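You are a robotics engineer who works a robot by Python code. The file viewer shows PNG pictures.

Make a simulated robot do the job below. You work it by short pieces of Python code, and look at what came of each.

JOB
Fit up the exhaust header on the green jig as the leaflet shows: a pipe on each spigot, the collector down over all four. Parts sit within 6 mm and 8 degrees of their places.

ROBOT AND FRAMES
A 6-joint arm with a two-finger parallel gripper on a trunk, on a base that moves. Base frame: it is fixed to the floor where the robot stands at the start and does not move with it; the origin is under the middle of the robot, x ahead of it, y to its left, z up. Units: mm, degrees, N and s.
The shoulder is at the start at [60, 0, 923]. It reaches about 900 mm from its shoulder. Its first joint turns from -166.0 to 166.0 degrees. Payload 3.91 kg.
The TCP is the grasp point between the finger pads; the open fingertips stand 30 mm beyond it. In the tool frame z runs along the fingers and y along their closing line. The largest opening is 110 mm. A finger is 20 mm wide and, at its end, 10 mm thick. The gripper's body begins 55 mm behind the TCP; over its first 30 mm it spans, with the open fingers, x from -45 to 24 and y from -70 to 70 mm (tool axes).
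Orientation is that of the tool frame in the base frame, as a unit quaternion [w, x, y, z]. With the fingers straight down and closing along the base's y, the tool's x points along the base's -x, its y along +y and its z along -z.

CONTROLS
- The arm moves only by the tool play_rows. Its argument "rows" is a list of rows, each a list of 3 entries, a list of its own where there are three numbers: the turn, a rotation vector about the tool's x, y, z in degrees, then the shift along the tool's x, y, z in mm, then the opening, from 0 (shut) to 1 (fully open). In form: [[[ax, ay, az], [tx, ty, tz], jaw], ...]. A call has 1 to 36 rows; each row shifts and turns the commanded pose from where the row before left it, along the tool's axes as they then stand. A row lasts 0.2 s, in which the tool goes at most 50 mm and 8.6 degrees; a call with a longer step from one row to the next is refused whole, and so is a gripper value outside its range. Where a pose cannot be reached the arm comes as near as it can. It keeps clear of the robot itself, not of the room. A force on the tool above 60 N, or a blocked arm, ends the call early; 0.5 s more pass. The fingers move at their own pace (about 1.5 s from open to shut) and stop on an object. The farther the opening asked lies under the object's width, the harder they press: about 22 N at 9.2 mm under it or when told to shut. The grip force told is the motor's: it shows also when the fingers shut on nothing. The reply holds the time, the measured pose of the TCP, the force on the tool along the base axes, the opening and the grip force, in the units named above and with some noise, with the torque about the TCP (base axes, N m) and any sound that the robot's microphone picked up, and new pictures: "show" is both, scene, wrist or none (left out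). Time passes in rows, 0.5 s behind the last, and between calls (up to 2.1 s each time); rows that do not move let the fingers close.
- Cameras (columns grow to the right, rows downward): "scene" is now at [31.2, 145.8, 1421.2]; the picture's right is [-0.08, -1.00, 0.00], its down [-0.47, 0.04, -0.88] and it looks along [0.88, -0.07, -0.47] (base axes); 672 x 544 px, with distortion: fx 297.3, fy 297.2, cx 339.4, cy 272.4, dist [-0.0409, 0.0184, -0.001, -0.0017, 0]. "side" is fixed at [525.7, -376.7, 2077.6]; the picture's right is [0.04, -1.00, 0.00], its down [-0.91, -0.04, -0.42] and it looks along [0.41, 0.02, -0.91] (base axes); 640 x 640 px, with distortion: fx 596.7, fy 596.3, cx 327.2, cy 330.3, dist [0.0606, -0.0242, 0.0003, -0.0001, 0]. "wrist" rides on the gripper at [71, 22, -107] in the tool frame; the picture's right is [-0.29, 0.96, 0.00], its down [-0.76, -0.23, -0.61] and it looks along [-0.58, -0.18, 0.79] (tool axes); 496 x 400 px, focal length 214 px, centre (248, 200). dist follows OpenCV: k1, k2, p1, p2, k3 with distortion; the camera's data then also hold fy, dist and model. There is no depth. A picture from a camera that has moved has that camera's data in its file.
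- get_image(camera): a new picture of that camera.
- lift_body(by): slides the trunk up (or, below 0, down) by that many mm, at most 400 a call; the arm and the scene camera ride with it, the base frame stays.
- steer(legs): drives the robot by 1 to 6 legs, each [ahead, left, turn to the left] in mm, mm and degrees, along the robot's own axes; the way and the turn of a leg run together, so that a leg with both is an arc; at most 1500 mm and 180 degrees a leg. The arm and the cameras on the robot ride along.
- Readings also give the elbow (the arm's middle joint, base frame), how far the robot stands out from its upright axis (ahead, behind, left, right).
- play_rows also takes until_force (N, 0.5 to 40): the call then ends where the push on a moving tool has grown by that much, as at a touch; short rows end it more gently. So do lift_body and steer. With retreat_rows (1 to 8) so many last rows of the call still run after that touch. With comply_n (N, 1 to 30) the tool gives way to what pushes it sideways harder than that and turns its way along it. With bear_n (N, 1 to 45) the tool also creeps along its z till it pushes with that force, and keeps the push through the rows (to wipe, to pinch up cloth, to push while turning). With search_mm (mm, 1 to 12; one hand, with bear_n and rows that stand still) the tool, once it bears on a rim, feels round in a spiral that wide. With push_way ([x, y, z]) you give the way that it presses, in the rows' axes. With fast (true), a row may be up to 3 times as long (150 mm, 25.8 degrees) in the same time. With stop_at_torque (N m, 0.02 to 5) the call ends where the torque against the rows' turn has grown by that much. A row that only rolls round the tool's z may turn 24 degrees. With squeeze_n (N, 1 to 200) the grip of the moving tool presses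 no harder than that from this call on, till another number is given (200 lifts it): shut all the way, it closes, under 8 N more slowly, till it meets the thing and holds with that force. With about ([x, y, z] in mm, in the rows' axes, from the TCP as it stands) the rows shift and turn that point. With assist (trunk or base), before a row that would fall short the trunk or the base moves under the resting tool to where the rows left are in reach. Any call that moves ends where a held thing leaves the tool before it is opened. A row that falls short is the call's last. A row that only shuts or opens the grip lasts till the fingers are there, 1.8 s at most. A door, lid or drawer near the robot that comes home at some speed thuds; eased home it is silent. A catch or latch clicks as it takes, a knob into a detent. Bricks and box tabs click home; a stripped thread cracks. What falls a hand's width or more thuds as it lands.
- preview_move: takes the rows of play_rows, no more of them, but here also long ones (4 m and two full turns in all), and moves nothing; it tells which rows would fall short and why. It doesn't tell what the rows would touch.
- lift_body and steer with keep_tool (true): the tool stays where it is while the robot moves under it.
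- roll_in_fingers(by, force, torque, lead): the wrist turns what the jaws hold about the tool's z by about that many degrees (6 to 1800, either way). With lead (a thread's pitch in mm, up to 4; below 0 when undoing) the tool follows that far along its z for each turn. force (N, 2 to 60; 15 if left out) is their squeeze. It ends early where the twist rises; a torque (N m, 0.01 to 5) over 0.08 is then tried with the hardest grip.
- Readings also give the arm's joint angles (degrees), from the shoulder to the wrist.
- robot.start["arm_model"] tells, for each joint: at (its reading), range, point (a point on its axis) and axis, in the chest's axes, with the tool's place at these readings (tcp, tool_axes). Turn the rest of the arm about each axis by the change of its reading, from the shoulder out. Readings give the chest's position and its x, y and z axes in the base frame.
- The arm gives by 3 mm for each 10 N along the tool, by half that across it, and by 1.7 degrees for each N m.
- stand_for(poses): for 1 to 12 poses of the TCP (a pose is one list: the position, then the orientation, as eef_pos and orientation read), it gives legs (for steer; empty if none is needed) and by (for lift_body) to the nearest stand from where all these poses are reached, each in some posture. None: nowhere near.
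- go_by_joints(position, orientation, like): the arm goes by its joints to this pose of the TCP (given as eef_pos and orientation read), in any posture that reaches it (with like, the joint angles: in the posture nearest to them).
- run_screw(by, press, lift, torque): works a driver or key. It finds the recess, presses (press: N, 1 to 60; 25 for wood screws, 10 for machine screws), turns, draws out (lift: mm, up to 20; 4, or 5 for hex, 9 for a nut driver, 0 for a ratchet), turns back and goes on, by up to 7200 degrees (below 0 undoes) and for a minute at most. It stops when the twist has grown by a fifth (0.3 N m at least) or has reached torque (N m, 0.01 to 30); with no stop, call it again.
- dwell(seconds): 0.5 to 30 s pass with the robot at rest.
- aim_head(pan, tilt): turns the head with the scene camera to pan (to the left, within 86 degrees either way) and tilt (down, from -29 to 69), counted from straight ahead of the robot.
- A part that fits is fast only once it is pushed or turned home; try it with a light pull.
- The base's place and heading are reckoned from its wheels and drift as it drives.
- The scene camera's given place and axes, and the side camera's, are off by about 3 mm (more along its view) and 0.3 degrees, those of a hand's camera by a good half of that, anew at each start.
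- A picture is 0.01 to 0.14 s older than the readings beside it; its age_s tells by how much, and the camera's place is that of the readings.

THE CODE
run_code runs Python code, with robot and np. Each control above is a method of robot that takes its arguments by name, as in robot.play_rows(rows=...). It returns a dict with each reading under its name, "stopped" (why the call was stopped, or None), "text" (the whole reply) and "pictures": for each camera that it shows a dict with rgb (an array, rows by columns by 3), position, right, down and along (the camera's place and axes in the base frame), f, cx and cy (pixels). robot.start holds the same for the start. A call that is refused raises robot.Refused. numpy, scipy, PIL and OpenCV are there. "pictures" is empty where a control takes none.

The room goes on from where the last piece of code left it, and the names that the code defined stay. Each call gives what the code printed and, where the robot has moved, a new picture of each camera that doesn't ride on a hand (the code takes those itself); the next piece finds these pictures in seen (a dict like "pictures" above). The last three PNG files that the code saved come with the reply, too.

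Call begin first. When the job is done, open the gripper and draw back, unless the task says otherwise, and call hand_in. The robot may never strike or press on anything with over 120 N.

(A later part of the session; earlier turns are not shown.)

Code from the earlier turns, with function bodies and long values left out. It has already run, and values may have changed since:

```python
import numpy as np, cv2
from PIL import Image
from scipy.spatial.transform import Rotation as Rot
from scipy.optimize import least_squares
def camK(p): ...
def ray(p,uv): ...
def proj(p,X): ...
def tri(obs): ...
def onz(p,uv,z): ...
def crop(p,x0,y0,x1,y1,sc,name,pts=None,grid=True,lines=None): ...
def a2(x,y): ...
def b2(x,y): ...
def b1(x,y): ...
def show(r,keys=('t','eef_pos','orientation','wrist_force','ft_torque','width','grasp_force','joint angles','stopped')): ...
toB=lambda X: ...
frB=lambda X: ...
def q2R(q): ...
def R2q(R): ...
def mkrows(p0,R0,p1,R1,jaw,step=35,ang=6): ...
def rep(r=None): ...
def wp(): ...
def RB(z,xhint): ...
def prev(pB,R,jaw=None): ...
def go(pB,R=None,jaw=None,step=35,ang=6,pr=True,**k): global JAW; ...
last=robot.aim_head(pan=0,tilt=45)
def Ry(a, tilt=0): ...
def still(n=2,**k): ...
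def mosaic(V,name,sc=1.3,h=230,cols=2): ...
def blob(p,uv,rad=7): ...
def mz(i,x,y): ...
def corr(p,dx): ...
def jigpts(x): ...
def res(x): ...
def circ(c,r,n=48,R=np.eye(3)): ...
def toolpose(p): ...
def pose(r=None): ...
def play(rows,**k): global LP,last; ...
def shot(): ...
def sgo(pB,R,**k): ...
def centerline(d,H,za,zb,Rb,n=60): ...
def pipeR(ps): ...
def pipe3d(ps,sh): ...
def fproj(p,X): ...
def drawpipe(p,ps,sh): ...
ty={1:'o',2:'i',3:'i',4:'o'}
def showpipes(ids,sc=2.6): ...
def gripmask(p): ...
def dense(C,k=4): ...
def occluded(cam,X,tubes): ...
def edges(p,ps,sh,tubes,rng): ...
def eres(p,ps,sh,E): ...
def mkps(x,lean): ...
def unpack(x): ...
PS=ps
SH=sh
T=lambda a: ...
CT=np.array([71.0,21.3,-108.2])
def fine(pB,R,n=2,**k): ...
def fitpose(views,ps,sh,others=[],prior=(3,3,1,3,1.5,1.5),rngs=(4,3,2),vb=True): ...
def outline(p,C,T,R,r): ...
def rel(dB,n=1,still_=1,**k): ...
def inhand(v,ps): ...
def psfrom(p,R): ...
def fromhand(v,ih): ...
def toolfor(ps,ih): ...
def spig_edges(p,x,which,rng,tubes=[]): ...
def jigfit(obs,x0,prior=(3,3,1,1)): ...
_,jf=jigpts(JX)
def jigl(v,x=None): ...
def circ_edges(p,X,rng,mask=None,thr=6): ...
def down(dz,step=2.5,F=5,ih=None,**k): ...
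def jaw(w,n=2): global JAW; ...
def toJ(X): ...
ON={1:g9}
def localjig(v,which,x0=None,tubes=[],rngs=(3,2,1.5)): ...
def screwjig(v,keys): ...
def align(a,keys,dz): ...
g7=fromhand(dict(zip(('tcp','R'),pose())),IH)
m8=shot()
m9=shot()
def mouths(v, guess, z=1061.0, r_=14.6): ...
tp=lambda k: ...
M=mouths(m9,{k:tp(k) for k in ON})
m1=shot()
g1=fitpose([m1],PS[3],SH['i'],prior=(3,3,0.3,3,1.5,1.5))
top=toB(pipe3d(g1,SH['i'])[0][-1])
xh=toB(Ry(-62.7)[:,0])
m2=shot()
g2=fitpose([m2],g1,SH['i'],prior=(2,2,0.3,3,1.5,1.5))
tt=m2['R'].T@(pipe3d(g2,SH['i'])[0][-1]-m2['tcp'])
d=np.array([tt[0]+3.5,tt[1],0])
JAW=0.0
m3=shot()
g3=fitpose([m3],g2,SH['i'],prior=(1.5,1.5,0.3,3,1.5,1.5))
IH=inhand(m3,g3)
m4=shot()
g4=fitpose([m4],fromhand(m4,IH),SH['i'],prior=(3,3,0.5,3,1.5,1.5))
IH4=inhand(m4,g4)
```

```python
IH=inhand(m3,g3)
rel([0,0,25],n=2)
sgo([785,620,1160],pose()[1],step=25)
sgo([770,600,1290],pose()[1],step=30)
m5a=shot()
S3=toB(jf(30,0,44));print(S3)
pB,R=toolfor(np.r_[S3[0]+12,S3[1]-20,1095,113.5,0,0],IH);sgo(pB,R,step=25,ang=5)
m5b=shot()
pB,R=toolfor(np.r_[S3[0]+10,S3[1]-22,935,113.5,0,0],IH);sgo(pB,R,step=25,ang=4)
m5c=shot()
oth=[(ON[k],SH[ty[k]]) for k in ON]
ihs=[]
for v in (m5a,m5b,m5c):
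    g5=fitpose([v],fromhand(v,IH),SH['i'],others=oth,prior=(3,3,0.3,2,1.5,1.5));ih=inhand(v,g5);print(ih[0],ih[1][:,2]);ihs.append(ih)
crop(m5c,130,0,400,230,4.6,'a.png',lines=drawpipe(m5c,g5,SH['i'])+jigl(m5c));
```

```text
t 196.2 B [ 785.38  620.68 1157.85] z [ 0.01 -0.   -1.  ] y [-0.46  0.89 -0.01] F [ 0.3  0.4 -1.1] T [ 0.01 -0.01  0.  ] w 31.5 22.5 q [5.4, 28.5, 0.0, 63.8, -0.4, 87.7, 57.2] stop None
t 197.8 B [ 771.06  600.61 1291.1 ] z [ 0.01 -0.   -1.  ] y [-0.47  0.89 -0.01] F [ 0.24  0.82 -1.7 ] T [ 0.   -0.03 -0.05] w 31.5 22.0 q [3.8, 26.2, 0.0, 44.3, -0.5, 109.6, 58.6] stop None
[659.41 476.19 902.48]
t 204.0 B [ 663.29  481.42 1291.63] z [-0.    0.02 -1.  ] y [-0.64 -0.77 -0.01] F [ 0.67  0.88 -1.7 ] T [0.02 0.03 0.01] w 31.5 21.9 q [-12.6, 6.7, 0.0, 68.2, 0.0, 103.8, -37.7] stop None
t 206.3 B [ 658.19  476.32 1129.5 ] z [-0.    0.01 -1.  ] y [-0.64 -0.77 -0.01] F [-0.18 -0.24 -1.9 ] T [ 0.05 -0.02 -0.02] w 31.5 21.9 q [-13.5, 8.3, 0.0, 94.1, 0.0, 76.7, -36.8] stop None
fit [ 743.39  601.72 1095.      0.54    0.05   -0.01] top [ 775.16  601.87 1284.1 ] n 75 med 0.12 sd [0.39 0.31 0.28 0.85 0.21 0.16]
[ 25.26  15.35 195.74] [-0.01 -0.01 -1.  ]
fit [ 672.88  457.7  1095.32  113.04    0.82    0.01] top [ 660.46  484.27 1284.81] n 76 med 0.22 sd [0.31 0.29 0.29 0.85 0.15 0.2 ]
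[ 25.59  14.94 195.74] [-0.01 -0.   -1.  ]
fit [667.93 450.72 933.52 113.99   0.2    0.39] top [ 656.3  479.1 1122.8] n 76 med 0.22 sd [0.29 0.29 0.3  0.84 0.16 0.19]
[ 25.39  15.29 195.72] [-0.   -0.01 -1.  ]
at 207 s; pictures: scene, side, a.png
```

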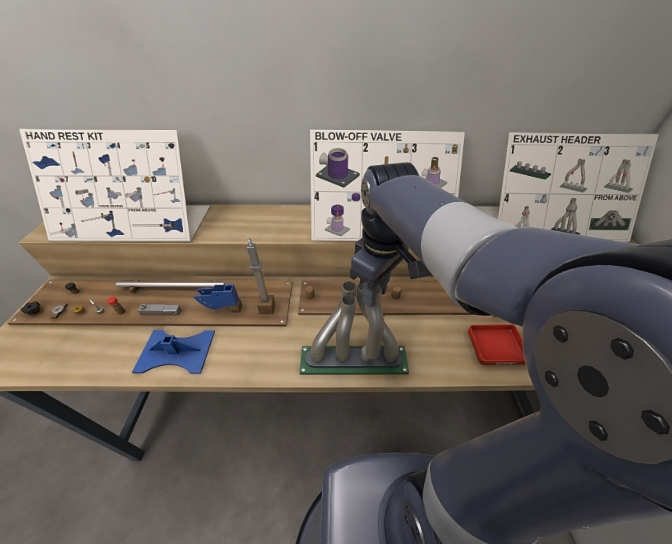

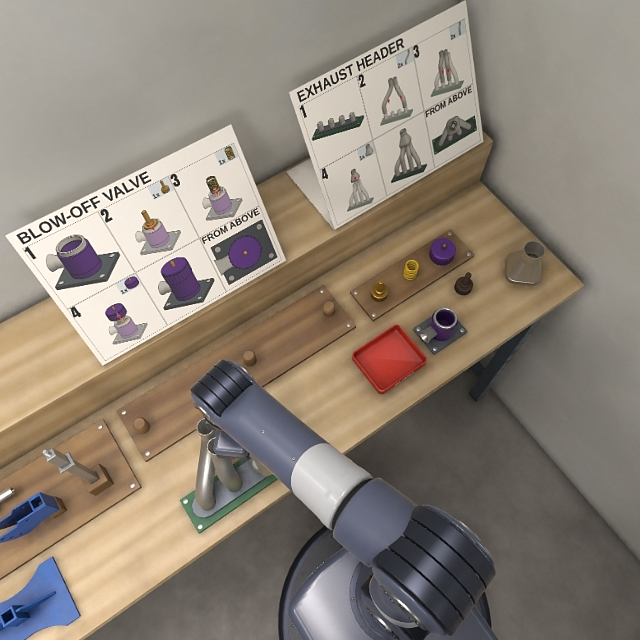

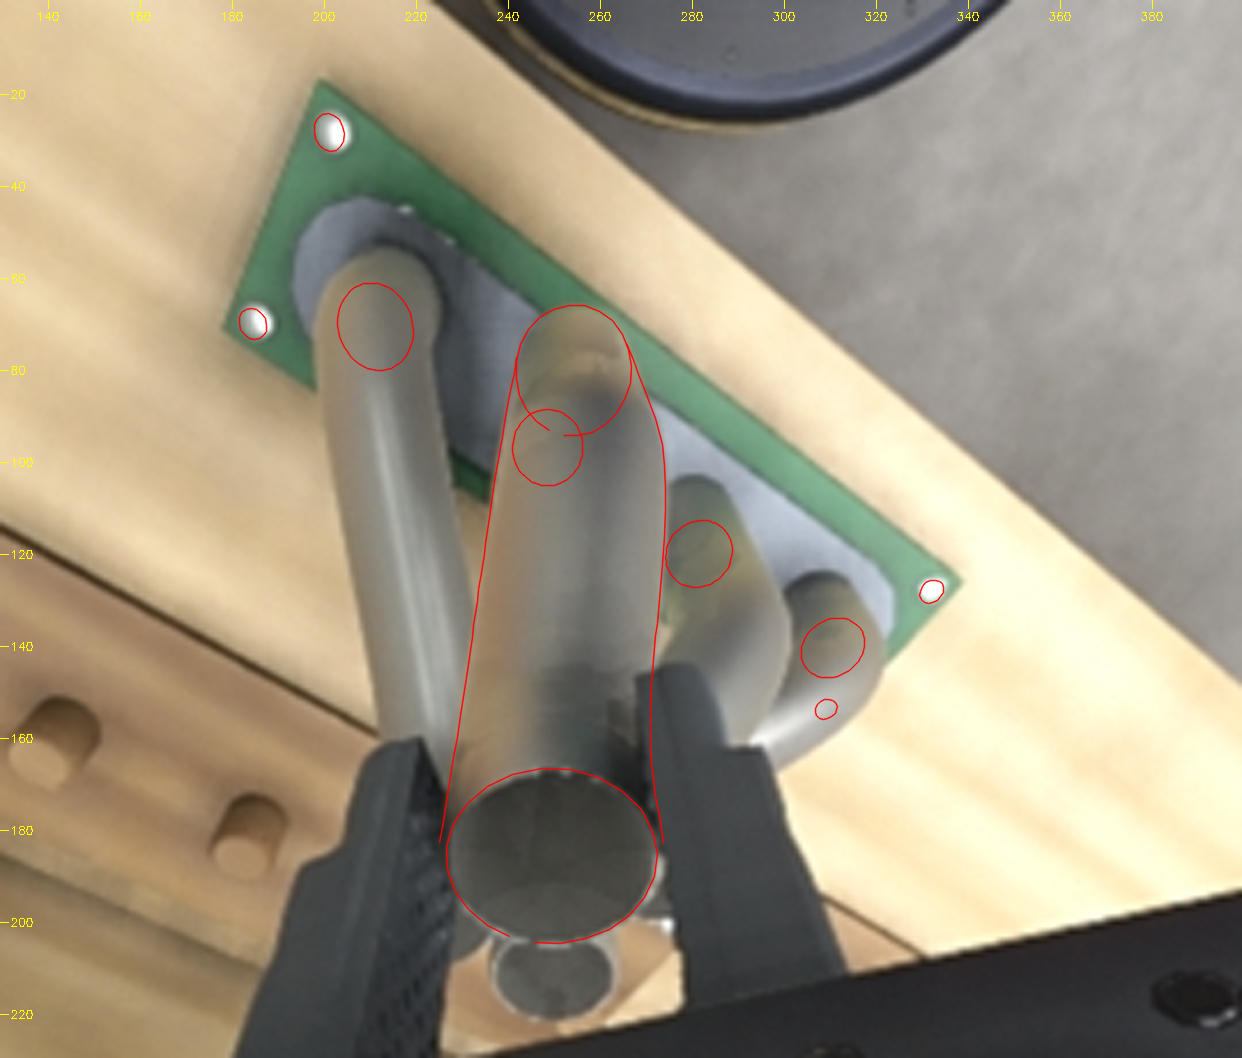

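```python
IH=(np.mean([a[0] for a in ihs],0),Rot.from_matrix([a[1] for a in ihs]).mean().as_matrix())
pB,R=toolfor(np.r_[S3[:2],922,113.5,0,0],IH);sgo(pB,R,step=10)
v,g,xj,d=align(30,['FL','BR','FR'],-6);rel(d,n=2)
v,g,xj,d=align(30,['FL','BR','FR'],-6);rel(d*[0.7,0.7,1],n=2)
v,g,xj,d=align(30,['FL','BR','FR'],0)
if np.linalg.norm(d)<1.5:
    down(15,ih=IH,F=4)
    if not last['stopped']: down(15,ih=IH,F=4)
    if not last['stopped']: down(14,step=2,ih=IH,F=4)
v=shot()
crop(v,130,0,400,230,4.6,'a.png');
```

```text
t 208.0 B [ 647.82  504.43 1117.64] z [ 0.    0.01 -1.  ] y [-0.64 -0.77 -0.01] F [-0.4  0.3 -3.8] T [ 0.04  0.01 -0.01] w 31.5 21.5 q [-14.1, 13.5, 0.0, 90.5, -0.2, 75.8, -36.0] stop None
jig [627.56 476.34 858.44   0.69] [ 0.2  0.  -0.2  0.1]
spigot [657.56 476.69 902.44] foot [658.1  477.14 921.69 113.33  -0.18  -0.06]
jig [628.34 474.94 858.46   0.72] [ 0.1 -0.  -0.1  0. ]
spigot [658.33 475.32 902.46] foot [658.77 475.43 916.52 113.37  -0.24  -0.13]
jig [629.59 477.33 858.41   0.72] [ 0.4  0.1 -0.3  0. ]
spigot [659.59 477.71 902.41] foot [659.85 478.9  910.84 113.44  -0.16  -0.18]
t 212.8 B [ 649.05  503.72 1091.05] z [ 0.  0. -1.] y [-0.64 -0.77 -0.  ] F [-0.18 -0.74 -2.1 ] T [-0.02  0.   -0.01] w 31.5 22.1 q [-14.1, 15.1, 0.0, 93.4, -0.2, 71.3, -36.1] stop None
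   foot [659.67 476.46 895.27 113.41  -0.32  -0.14]
t 214.6 B [ 648.73  503.82 1076.35] z [ 0.    0.01 -1.  ] y [-0.64 -0.77 -0.01] F [ 0.03 -1.78 -2.8 ] T [-0.11  0.16 -0.03] w 31.5 22.5 q [-14.1, 16.0, 0.0, 95.0, -0.2, 68.6, -36.0] stop None
   foot [659.47 476.92 880.52 113.49  -0.22  -0.16]
t 216.5 B [ 649.09  504.79 1067.37] z [ 0.    0.01 -1.  ] y [-0.64 -0.77 -0.01] F [-0.63 -1.16 -3.5 ] T [-0.14  0.1  -0.03] w 31.5 22.4 q [-14.0, 16.8, 0.0, 95.9, -0.1, 67.1, -36.1] stop stopped in row 7: the force on the tool changed by as much as was asked; the commanded pose now lies on the row's line, as far along as the tool got
   foot [659.66 477.88 871.54 113.38  -0.22  -0.13]
at 217 s; pictures: scene, side, a.png
```

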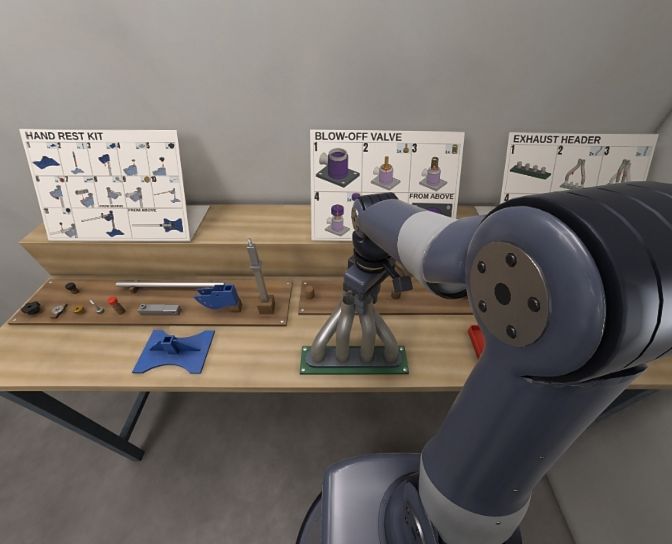

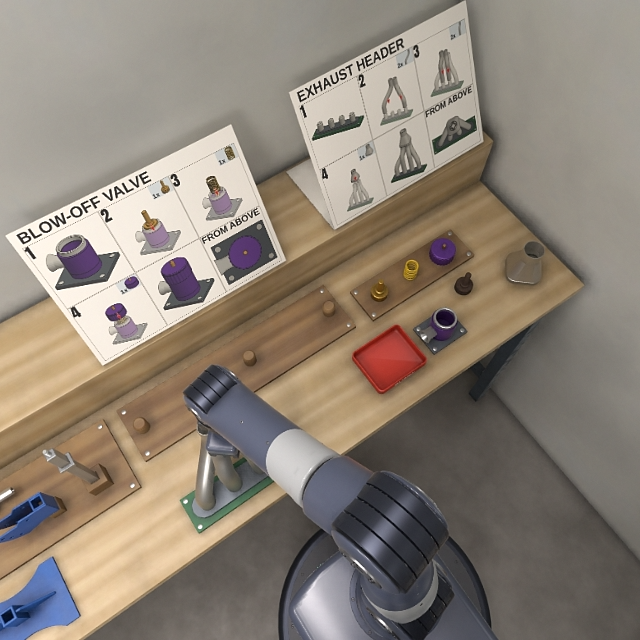

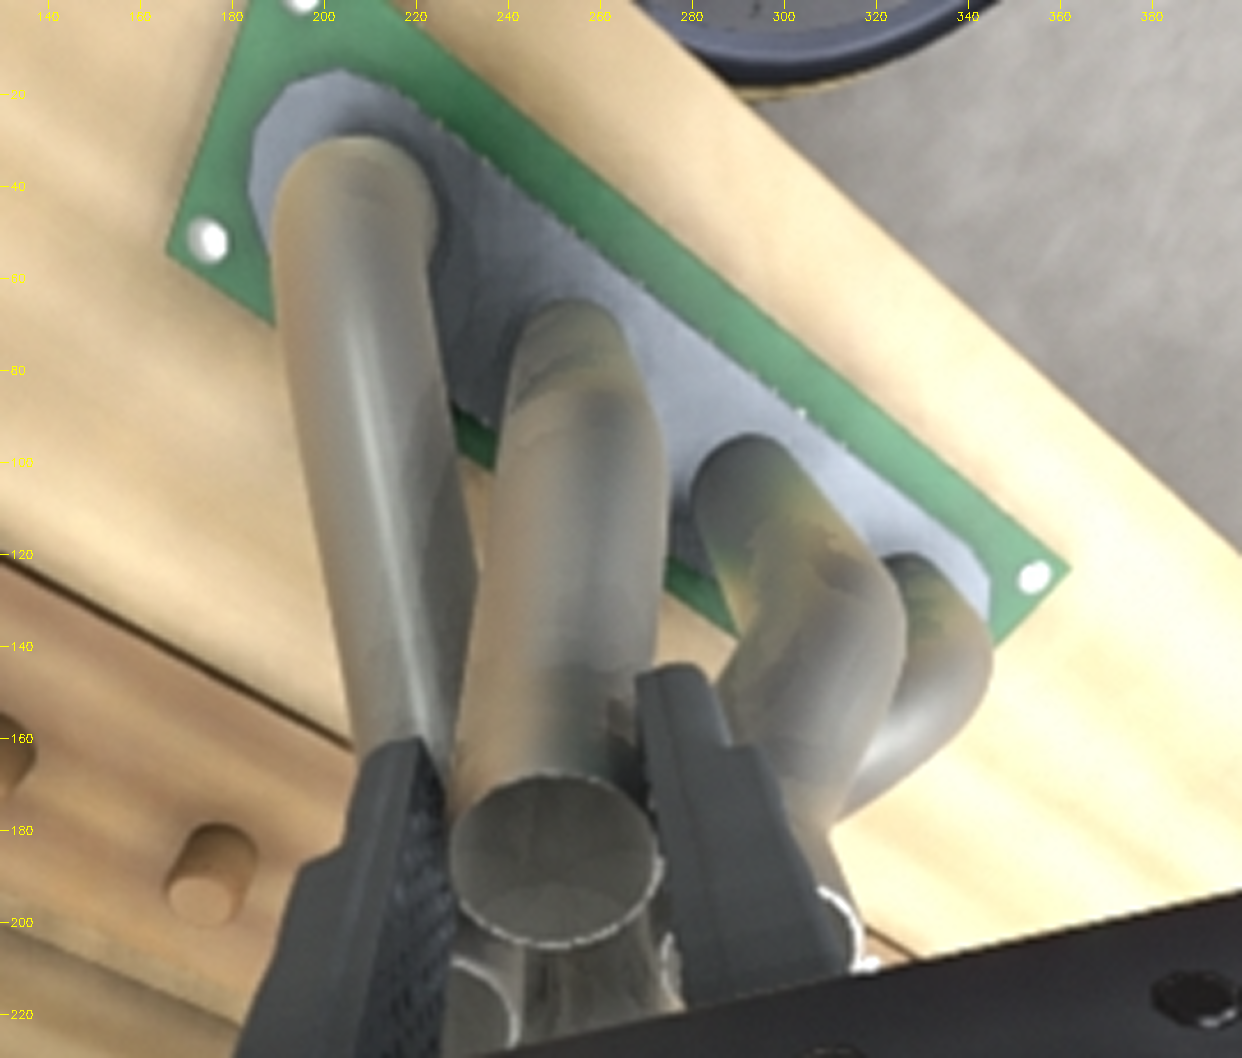

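```python
g7=fromhand(v,IH)
jaw(38);jaw(44)
rel([0,0,45],n=9,until_force=5);jaw(110)
ON[3]=g7
Q=[]
for pB,a in [([640,515,1115],50),([629,525,1115],0),([620,525,1115],-50)]:
    sgo(pB,Ry(a),step=15);q=shot();Q.append(q)
    screwjig(q,['FL','BL','FR','BR'])
    M=mouths(q,{k:tp(k) for k in ON});q['M']=M
Image.fromarray(np.hstack([crop(q,190,100,310,220,3.6,None,lines=[fproj(q,circ(c,14.6)) for c in q['M'].values()]) for q in Q])).save('a.png')
crop(Q[1],130,0,400,230,4.6,'b.png');
```

```text
t 218.1 B [ 649.11  505.18 1067.78] z [ 0.    0.01 -1.  ] y [-0.64 -0.77 -0.01] F [-0.34 -0.12  0.4 ] T [-0.02  0.02 -0.02] w 38.3 0.1 q [-14.0, 16.9, 0.0, 95.8, -0.2, 67.1, -36.1] stop None
t 219.3 B [ 647.9   505.38 1067.61] z [ 0.    0.01 -1.  ] y [-0.64 -0.77 -0.01] F [-1.1  -0.29 -0.2 ] T [ 0.01 -0.01  0.  ] w 44.4 0.1 q [-14.1, 16.9, 0.0, 95.8, -0.2, 67.1, -36.0] stop None
t 223.2 B [ 649.33  505.04 1112.19] z [ 0.01  0.   -1.  ] y [-0.64 -0.77 -0.01] F [-1.14 -0.01 -0.2 ] T [0.03 0.01 0.02] w 109.9 0.1 q [-14.1, 14.0, 0.0, 91.0, -0.3, 74.9, -36.0] stop None
t 223.9 B [ 638.61  514.77 1114.91] z [ 0.  0. -1.] y [-0.64 -0.77 -0.01] F [-1.32 -0.25  0.9 ] T [-0.03 -0.03  0.  ] w 109.9 0.1 q [-15.3, 15.6, 0.0, 88.5, -0.3, 75.8, -34.8] stop None
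jig [628.76 476.58 858.4    0.78] [ 0.4  0.2 -0.3 -0. ]
1 [ -15.97   69.52 1061.  ] 32
4 [  17.62   69.76 1061.  ] 32
2 [ -17.83   30.08 1061.  ] 32
3 [  18.5    29.92 1061.  ] 30
t 226.5 B [ 628.46  524.35 1116.48] z [ 0. -0. -1.] y [-1.  0. -0.] F [ 0.82  0.76 -0.6 ] T [-0.02 -0.01  0.03] w 109.9 0.1 q [-15.9, 17.4, 0.0, 86.2, 0.1, 76.3, 16.3] stop None
jig [628.45 474.1  858.48   0.69] [ 0.  -0.  -0.4  0.3  0.4 -0.2]
1 [ -17.19   67.47 1061.  ] 32
4 [  16.02   67.92 1061.  ] 31
2 [ -19.04   27.62 1061.  ] 32
3 [  17.81   27.55 1061.  ] 32
t 229.2 B [ 620.39  526.12 1114.09] z [-0. -0. -1.] y [-0.64  0.77 -0.  ] F [-0.7 -0.6  0.2] T [ 0.04  0.02 -0.01] w 109.9 0.1 q [-16.9, 18.2, 0.0, 85.4, 0.2, 76.4, 67.1] stop None
jig [628.81 474.88 858.5    0.73] [ 0.2  0.9 -0.2 -2.1]
1 [ -17.63   67.28 1061.  ] 31
4 [  15.34   67.75 1061.  ] 32
2 [ -19.07   28.18 1061.  ] 31
3 [  17.64   27.95 1061.  ] 32
at 230 s; pictures: scene, side, a.png, b.png
```

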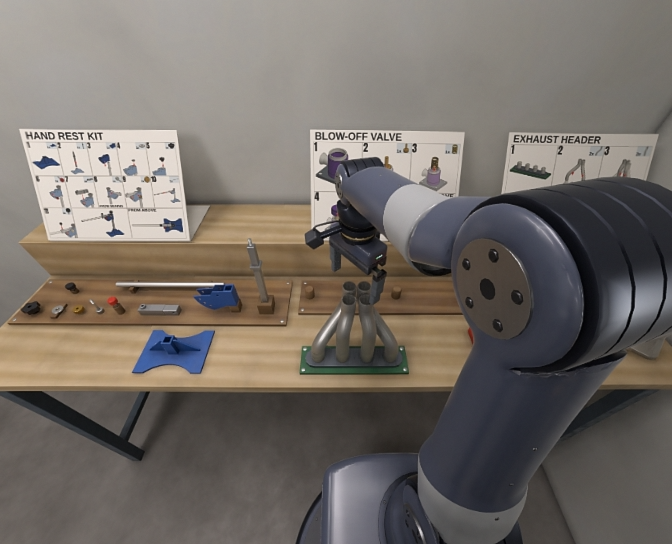

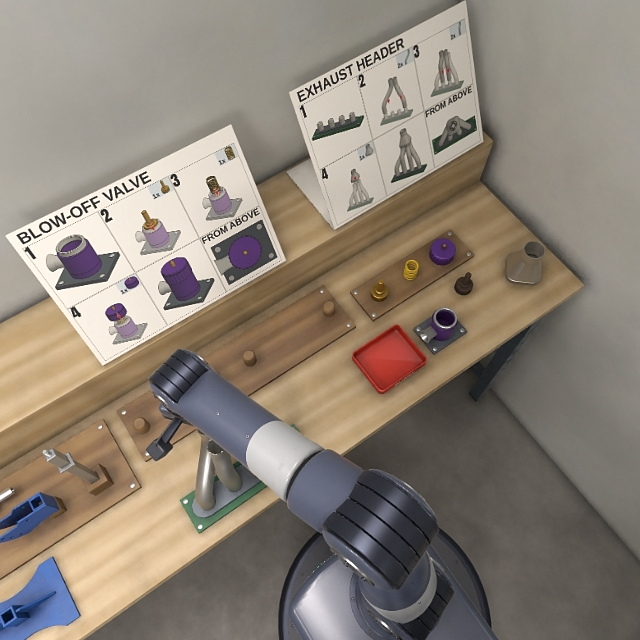

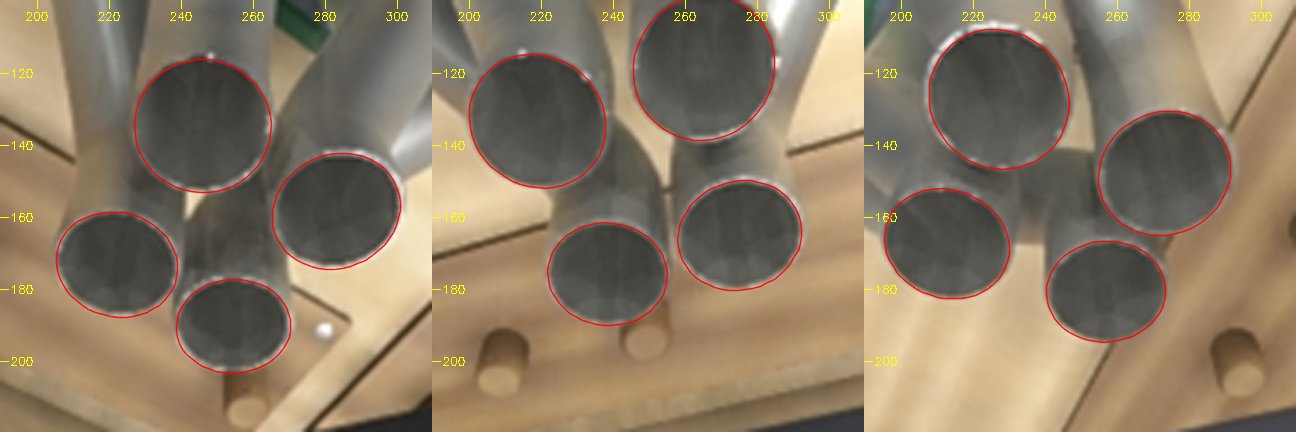

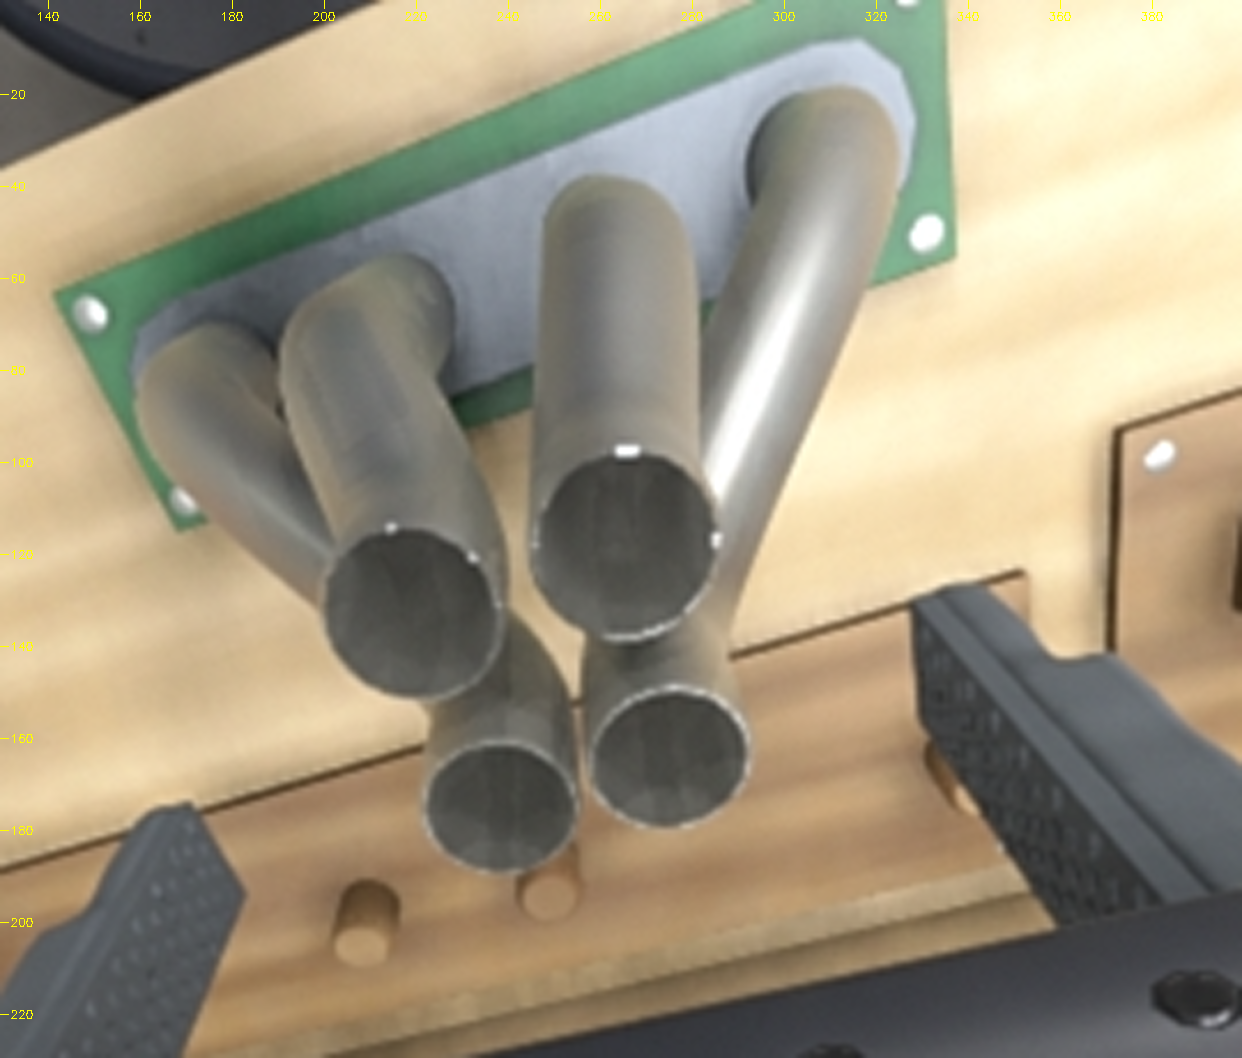

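```python
sgo([680,480,1220],Ry(0))
last=robot.steer(legs=[[0,-280,0]]);print(toB(last['chest position']),last['robot x, y, heading'],last['stopped'])
still(1);rep()
sgo([1250,500,1150],Ry(-45))
c0=shot()
crop(c0,0,0,496,240,2.6,'a.png');
```

```text
t 232.1 B [ 679.17  481.41 1220.7 ] z [-0.  0. -1.] y [-1.  0.  0.] F [-0.47  1.86 -0.5 ] T [-0.02 -0.01  0.02] w 109.9 0.1 q [-9.9, 5.9, 0.0, 80.9, 0.0, 92.9, 10.4] stop None
[1028.65   82.45 1073.1 ] [685.3, -773.4, 37.5] None
t 234.4 B [ 967.    481.16 1221.02] z [ 0.  0. -1.] y [-1.  0. -0.] F [ 0.78  0.04 -0.2 ] T [-0.02  0.   -0.02] w 109.9 0.0 q [-10.0, 5.9, 0.0, 80.9, 0.0, 92.9, 10.5] stop None
t 237.4 B [1249.68  502.46 1150.02] z [-0. -0. -1.] y [-0.71  0.7   0.  ] F [0.48 0.14 0.3 ] T [-0.02  0.02  0.02] w 109.9 0.1 q [31.8, 19.4, 0.0, 77.5, 0.2, 83.3, 13.2] stop None
at 238 s; pictures: scene, side, a.png
```

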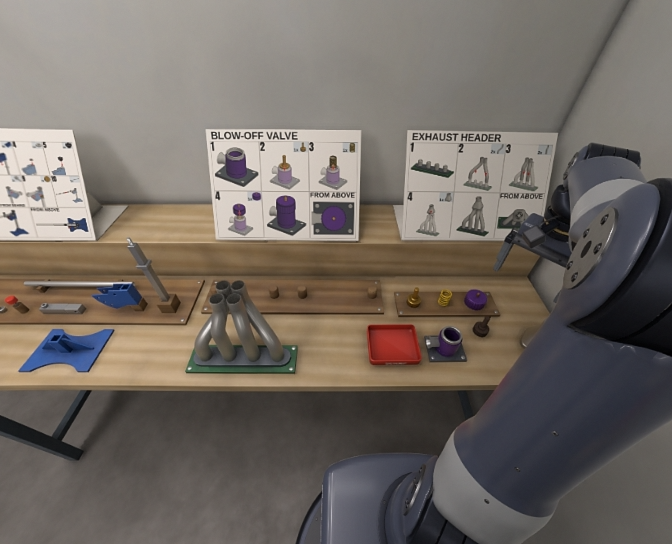

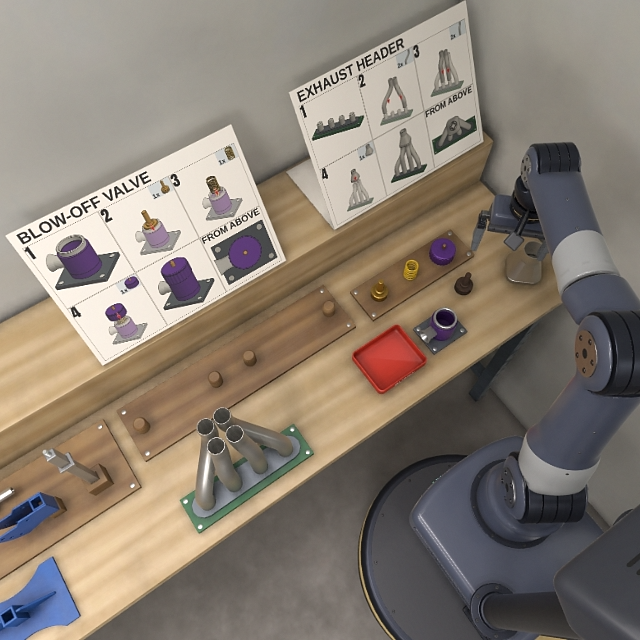

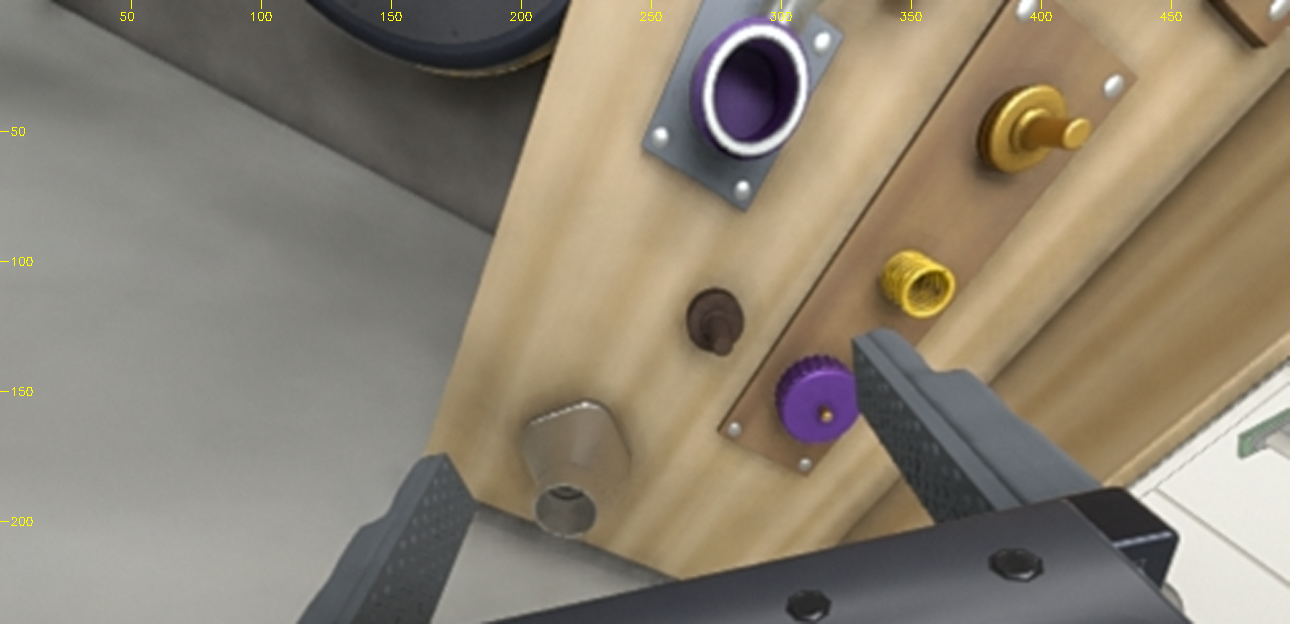

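```python
print('wall foot',toB(onz(c0,(190,90),0)),toB(onz(c0,(30,5),0)))
print('bench end',toB(onz(c0,(185,193),851)),toB(onz(c0,(260,222),851)))
print('col',toB(onz(c0,(217.3,195.5),934)))
C=[c0]
for pB,a,t in [([1395,520,1030],-90,0),([1380,500,1010],-45,0),([1360,520,990],-90,25),([1370,470,990],-30,25)]:
    sgo(pB,Ry(a,t),step=25);C.append(shot())
mosaic(C[1:],'a.png')
```

```text
wall foot [1527.56  304.65    0.  ] [1538.45 -418.49    0.  ]
bench end [1508.88  475.85  851.  ] [1505.52  675.87  851.  ]
col [1419.8   528.87  934.  ]
t 240.0 B [1396.63  519.7  1030.43] z [ 0. -0. -1.] y [ 0.  1. -0.] F [-0.5  0.   0.2] T [-0.03  0.01  0.02] w 109.9 0.1 q [44.5, 40.9, 0.0, 67.0, 0.0, 72.0, 45.9] stop None
t 242.4 B [1377.5   500.53 1008.9 ] z [ 0. -0. -1.] y [-0.71  0.71 -0.  ] F [ 0.   0.5 -0.3] T [-0.01  0.01  0.  ] w 109.9 0.0 q [44.4, 38.6, 0.0, 75.0, -0.1, 66.4, 0.9] stop None
t 245.1 B [1361.98  519.42  990.91] z [ 0.42  0.   -0.91] y [0.   1.   0.01] F [0.12 0.16 0.7 ] T [0.01 0.02 0.  ] w 109.9 0.2 q [33.2, 35.0, 0.0, 88.7, -29.4, 45.7, 76.1] stop None
t 248.3 B [1368.26  468.48  990.08] z [ 0.21  0.37 -0.91] y [-0.87  0.5   0.  ] F [ 0.74 -0.68  0.2 ] T [-0.02 -0.02  0.04] w 109.9 0.1 q [49.8, 27.9, 0.0, 100.6, 17.1, 28.9, -32.8] stop None
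at 249 s; pictures: scene, side, a.png
```

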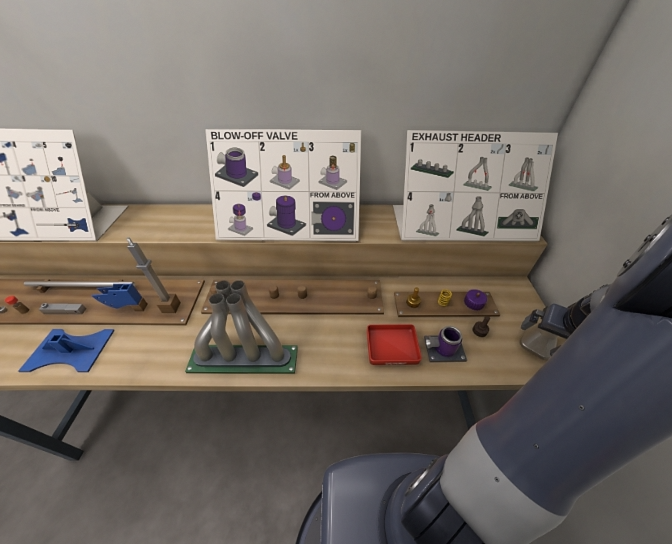

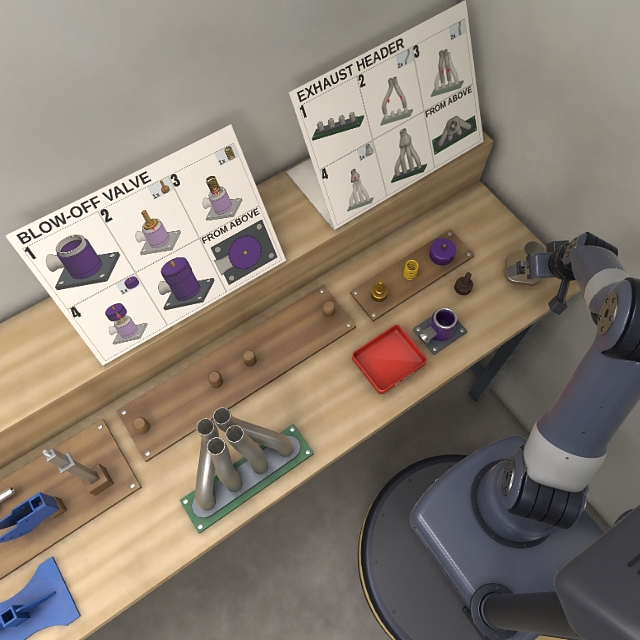

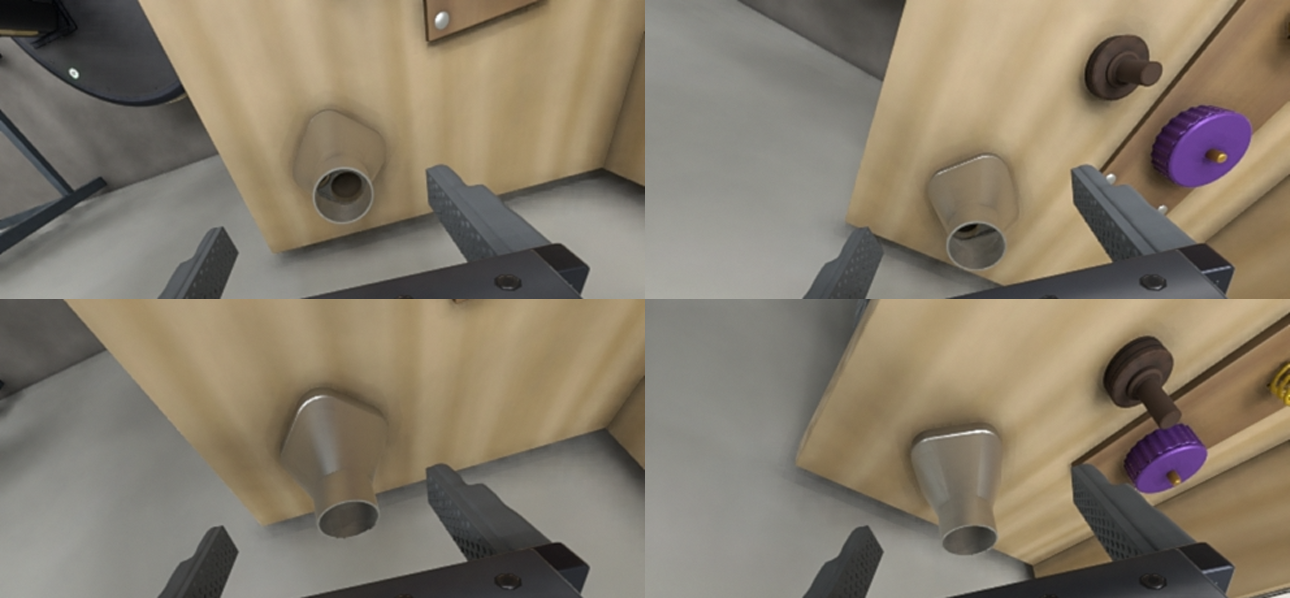

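```python
X,e=tri([(C[i+1],mz(i,x,y)) for i,(x,y) in enumerate([(343,195),(975,245),(347,518),(969,540)])]);print(toB(X),e)
CT0=toB(X)
def enh(p):
    im=p['rgb'].astype(float);m=im[60:200,200:320].mean((0,1));return np.clip((im-m)*2.2+128,0,255).astype(np.uint8)
ims=[crop(enh(C[i]),*b,5.4,None) for i,b in [(1,(200,70,320,180)),(2,(195,105,315,215)),(3,(195,60,315,190)),(4,(185,80,305,210))]]
Image.fromarray(np.vstack([np.hstack(ims[:2]),np.hstack(ims[2:])])).save('a.png')
```

```text
[1418.69  528.54  938.65] [0.4719946219740181, 0.8925216106920353, 0.35980936430362154, 0.5592564768638749]
at 249 s; pictures: a.png
```

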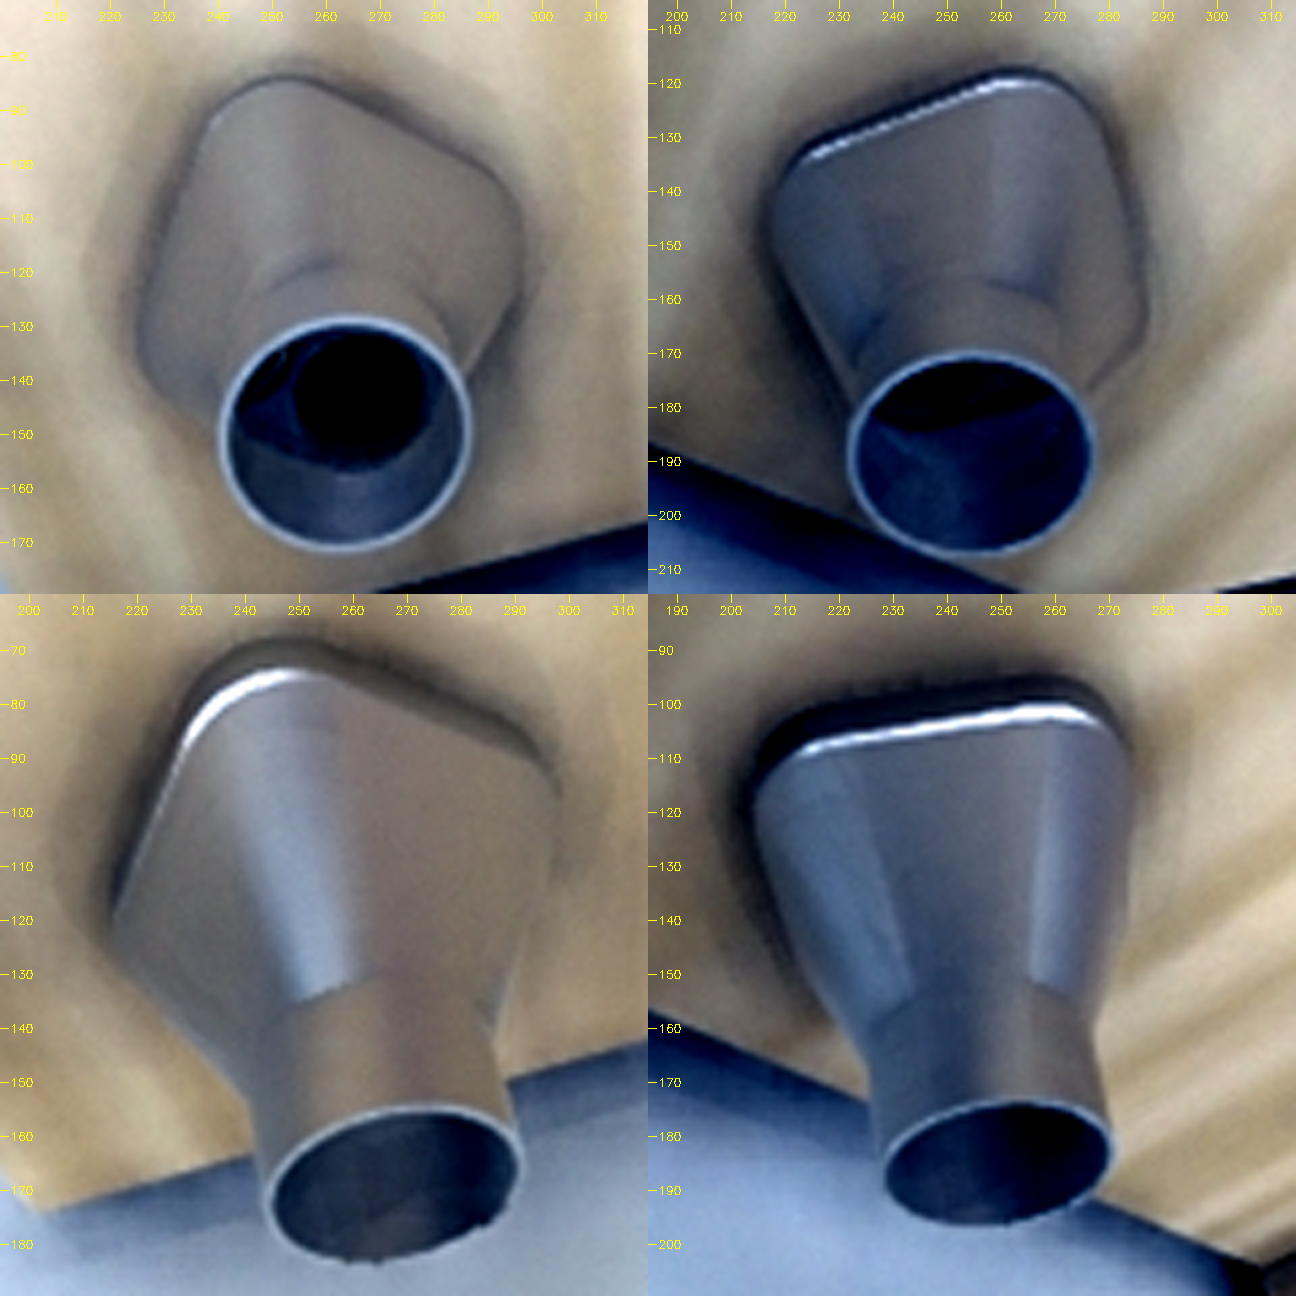

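```python
def rsq(w,rc,n=6,m=6):
    pts=[]
    for k in range(4):
        a0=k*np.pi/2;c=(w-rc)*np.sqrt(2)*np.array([np.cos(a0+np.pi/4),np.sin(a0+np.pi/4)])
        arc=[c+rc*np.array([np.cos(a),np.sin(a)]) for a in np.linspace(a0,a0+np.pi/2,n+1)]
        pts+=arc
        c2=(w-rc)*np.sqrt(2)*np.array([np.cos(a0+3*np.pi/4),np.sin(a0+3*np.pi/4)]);nx=c2+rc*np.array([np.cos(a0+np.pi/2),np.sin(a0+np.pi/2)])
        pts+=[arc[-1]+(nx-arc[-1])*t for t in np.linspace(0,1,m+1)[1:-1]]
    pts=np.array(pts);return np.c_[pts,0*pts[:,0]]
def col3d(ps,cs):
    # ps: top centre, yaw, lean ; cs: w, rc, depth of shoulder, depth of bottom, neck r
    R=pipeR(ps);c=frB(ps[:3]);s_=rsq(cs[0],cs[1])
    return [circ(c,cs[4],32,R)[:-1],(s_-[0,0,cs[2]])@R.T+c,(s_-[0,0,cs[3]])@R.T+c]
def cl(v,ps,cs): return [fproj(v,np.vstack([X,X[:1]])) for X in col3d(ps,cs)]
# hand-picked outline points of the widest band
def z1(x,y,x0,y0,ox,oy): return (x0+(x-ox+.5)/5.4-.5,y0+(y-oy+.5)/5.4-.5)
pk={1:[z1(x,y,200,70,0,0) for x,y in [(285,74),(240,88),(205,130),(170,230),(138,330),(150,385),(200,420),(380,108),(470,160),(515,205),(525,260),(505,315)]],
2:[z1(x,y,195,105,648,0) for x,y in [(830,143),(900,113),(975,82),(1040,74),(1095,120),(1125,200),(1147,300),(1130,350),(775,210),(790,170)]],
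3:[z1(x,y,195,60,0,594) for x,y in [(190,730),(230,685),(290,668),(150,830),(113,925),(400,700),(500,745),(555,800)]],
4:[z1(x,y,185,80,648,594) for x,y in [(820,740),(930,722),(1050,703),(1110,725),(1130,790),(755,810),(775,765)]]}
def segd(P,L):
    a=L[:-1];d=L[1:]-a;t=np.clip(((P[:,None]-a)*d).sum(2)/((d*d).sum(1)+1e-9),0,1);return np.linalg.norm(P[:,None]-a-t[...,None]*d,axis=2).min(1)
def f(x):
    ps=np.r_[x[0],x[1],938.6,x[2],0,0];cs=[x[3],x[4],x[5],87,23]
    return np.r_[np.concatenate([segd(np.array(pk[i]),cl(C[i],ps,cs)[1]) for i in pk]),(x[:2]-CT0[:2])/0.5]
so=least_squares(f,[CT0[0],CT0[1],-38,40,20,76],loss='soft_l1');print(so.x,np.median(so.fun))
CP=np.r_[so.x[:2],938.6,so.x[2],0,0];CS=[*so.x[3:6],87.5,23]
ims=[crop(C[i],*b,5.4,None,lines=cl(C[i],CP,CS)) for i,b in [(1,(200,70,320,180)),(2,(195,105,315,215)),(3,(195,60,315,190)),(4,(185,80,305,210))]]
Image.fromarray(np.vstack([np.hstack(ims[:2]),np.hstack(ims[2:])])).save('a.png')
```

```text
[1418.64  528.5   -41.23   40.1    21.65   76.07] 0.6485908879652089
at 249 s; pictures: a.png
```

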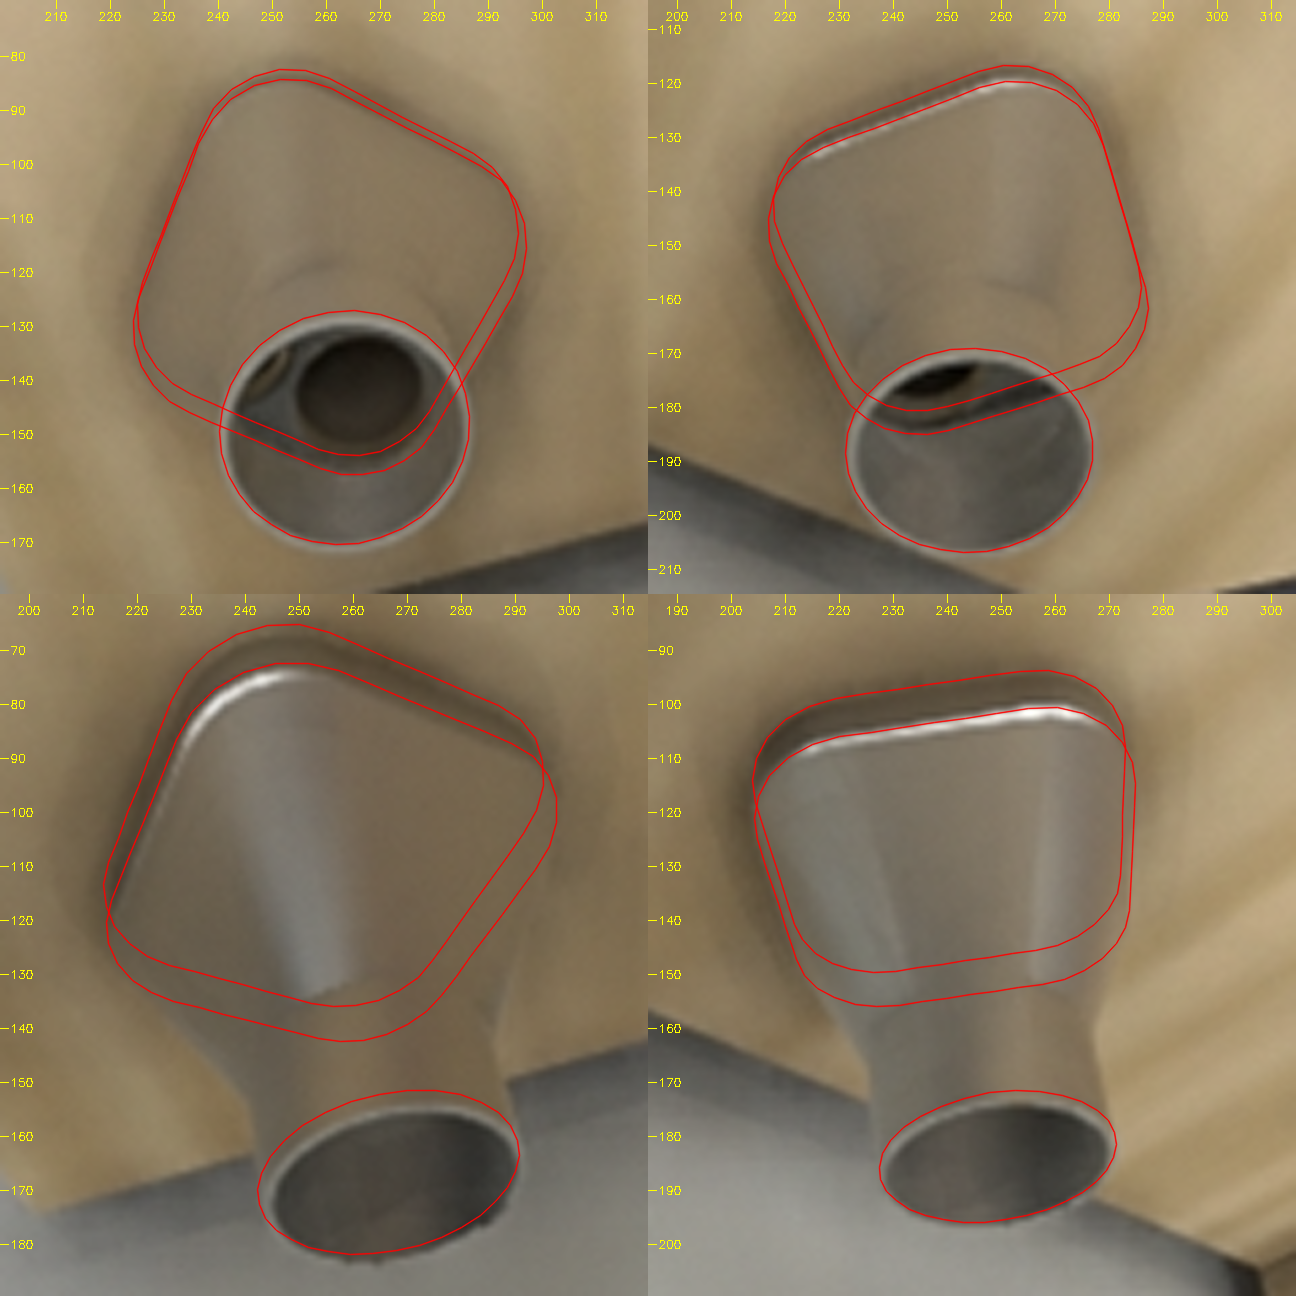

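```python
sgo([1330,510,1060],Ry(0),step=25)
R=Ry(50,0)
cam=np.array([1418.6,528.5,1100]);pB=cam-toB(R@CT);print(pB)
sgo(pB+[0,0,50],R,jaw=0.2)
cam=np.array([1418.6,528.5,1045]);pB=cam-toB(R@CT)
sgo(pB,R,step=15,until_force=5)
c5=shot()
uv=fproj(c5,frB([[1418.6,528.5,940]]))[0];print(uv)
crop(c5,170,0,340,130,7,'a.png');
```

```text
t 250.6 B [1330.17  510.26 1060.65] z [ 0.   -0.01 -1.  ] y [-1.   -0.01 -0.  ] F [0.78 0.04 0.6 ] T [0.03 0.02 0.  ] w 109.9 0.1 q [39.3, 31.7, 0.0, 76.4, -0.2, 72.1, -39.3] stop None
[1377.9   590.45  991.8 ]
t 253.0 B [1378.04  589.27 1039.23] z [-0. -0. -1.] y [-0.65 -0.76  0.  ] F [-0.36 -0.48  0.3 ] T [-0.02 -0.03  0.06] w 21.8 0.0 q [38.1, 46.8, 0.0, 55.2, 0.0, 78.1, -87.4] stop None
t 257.5 B [1377.22  592.25  936.83] z [ 0. -0. -1.] y [-0.64 -0.77 -0.  ] F [ 0.14 -0.48  0.4 ] T [0.03 0.02 0.01] w 21.8 0.0 q [38.0, 53.8, 0.0, 61.1, 0.0, 65.2, -87.7] stop None
[250.79  25.63]
at 258 s; pictures: scene, side, a.png
```

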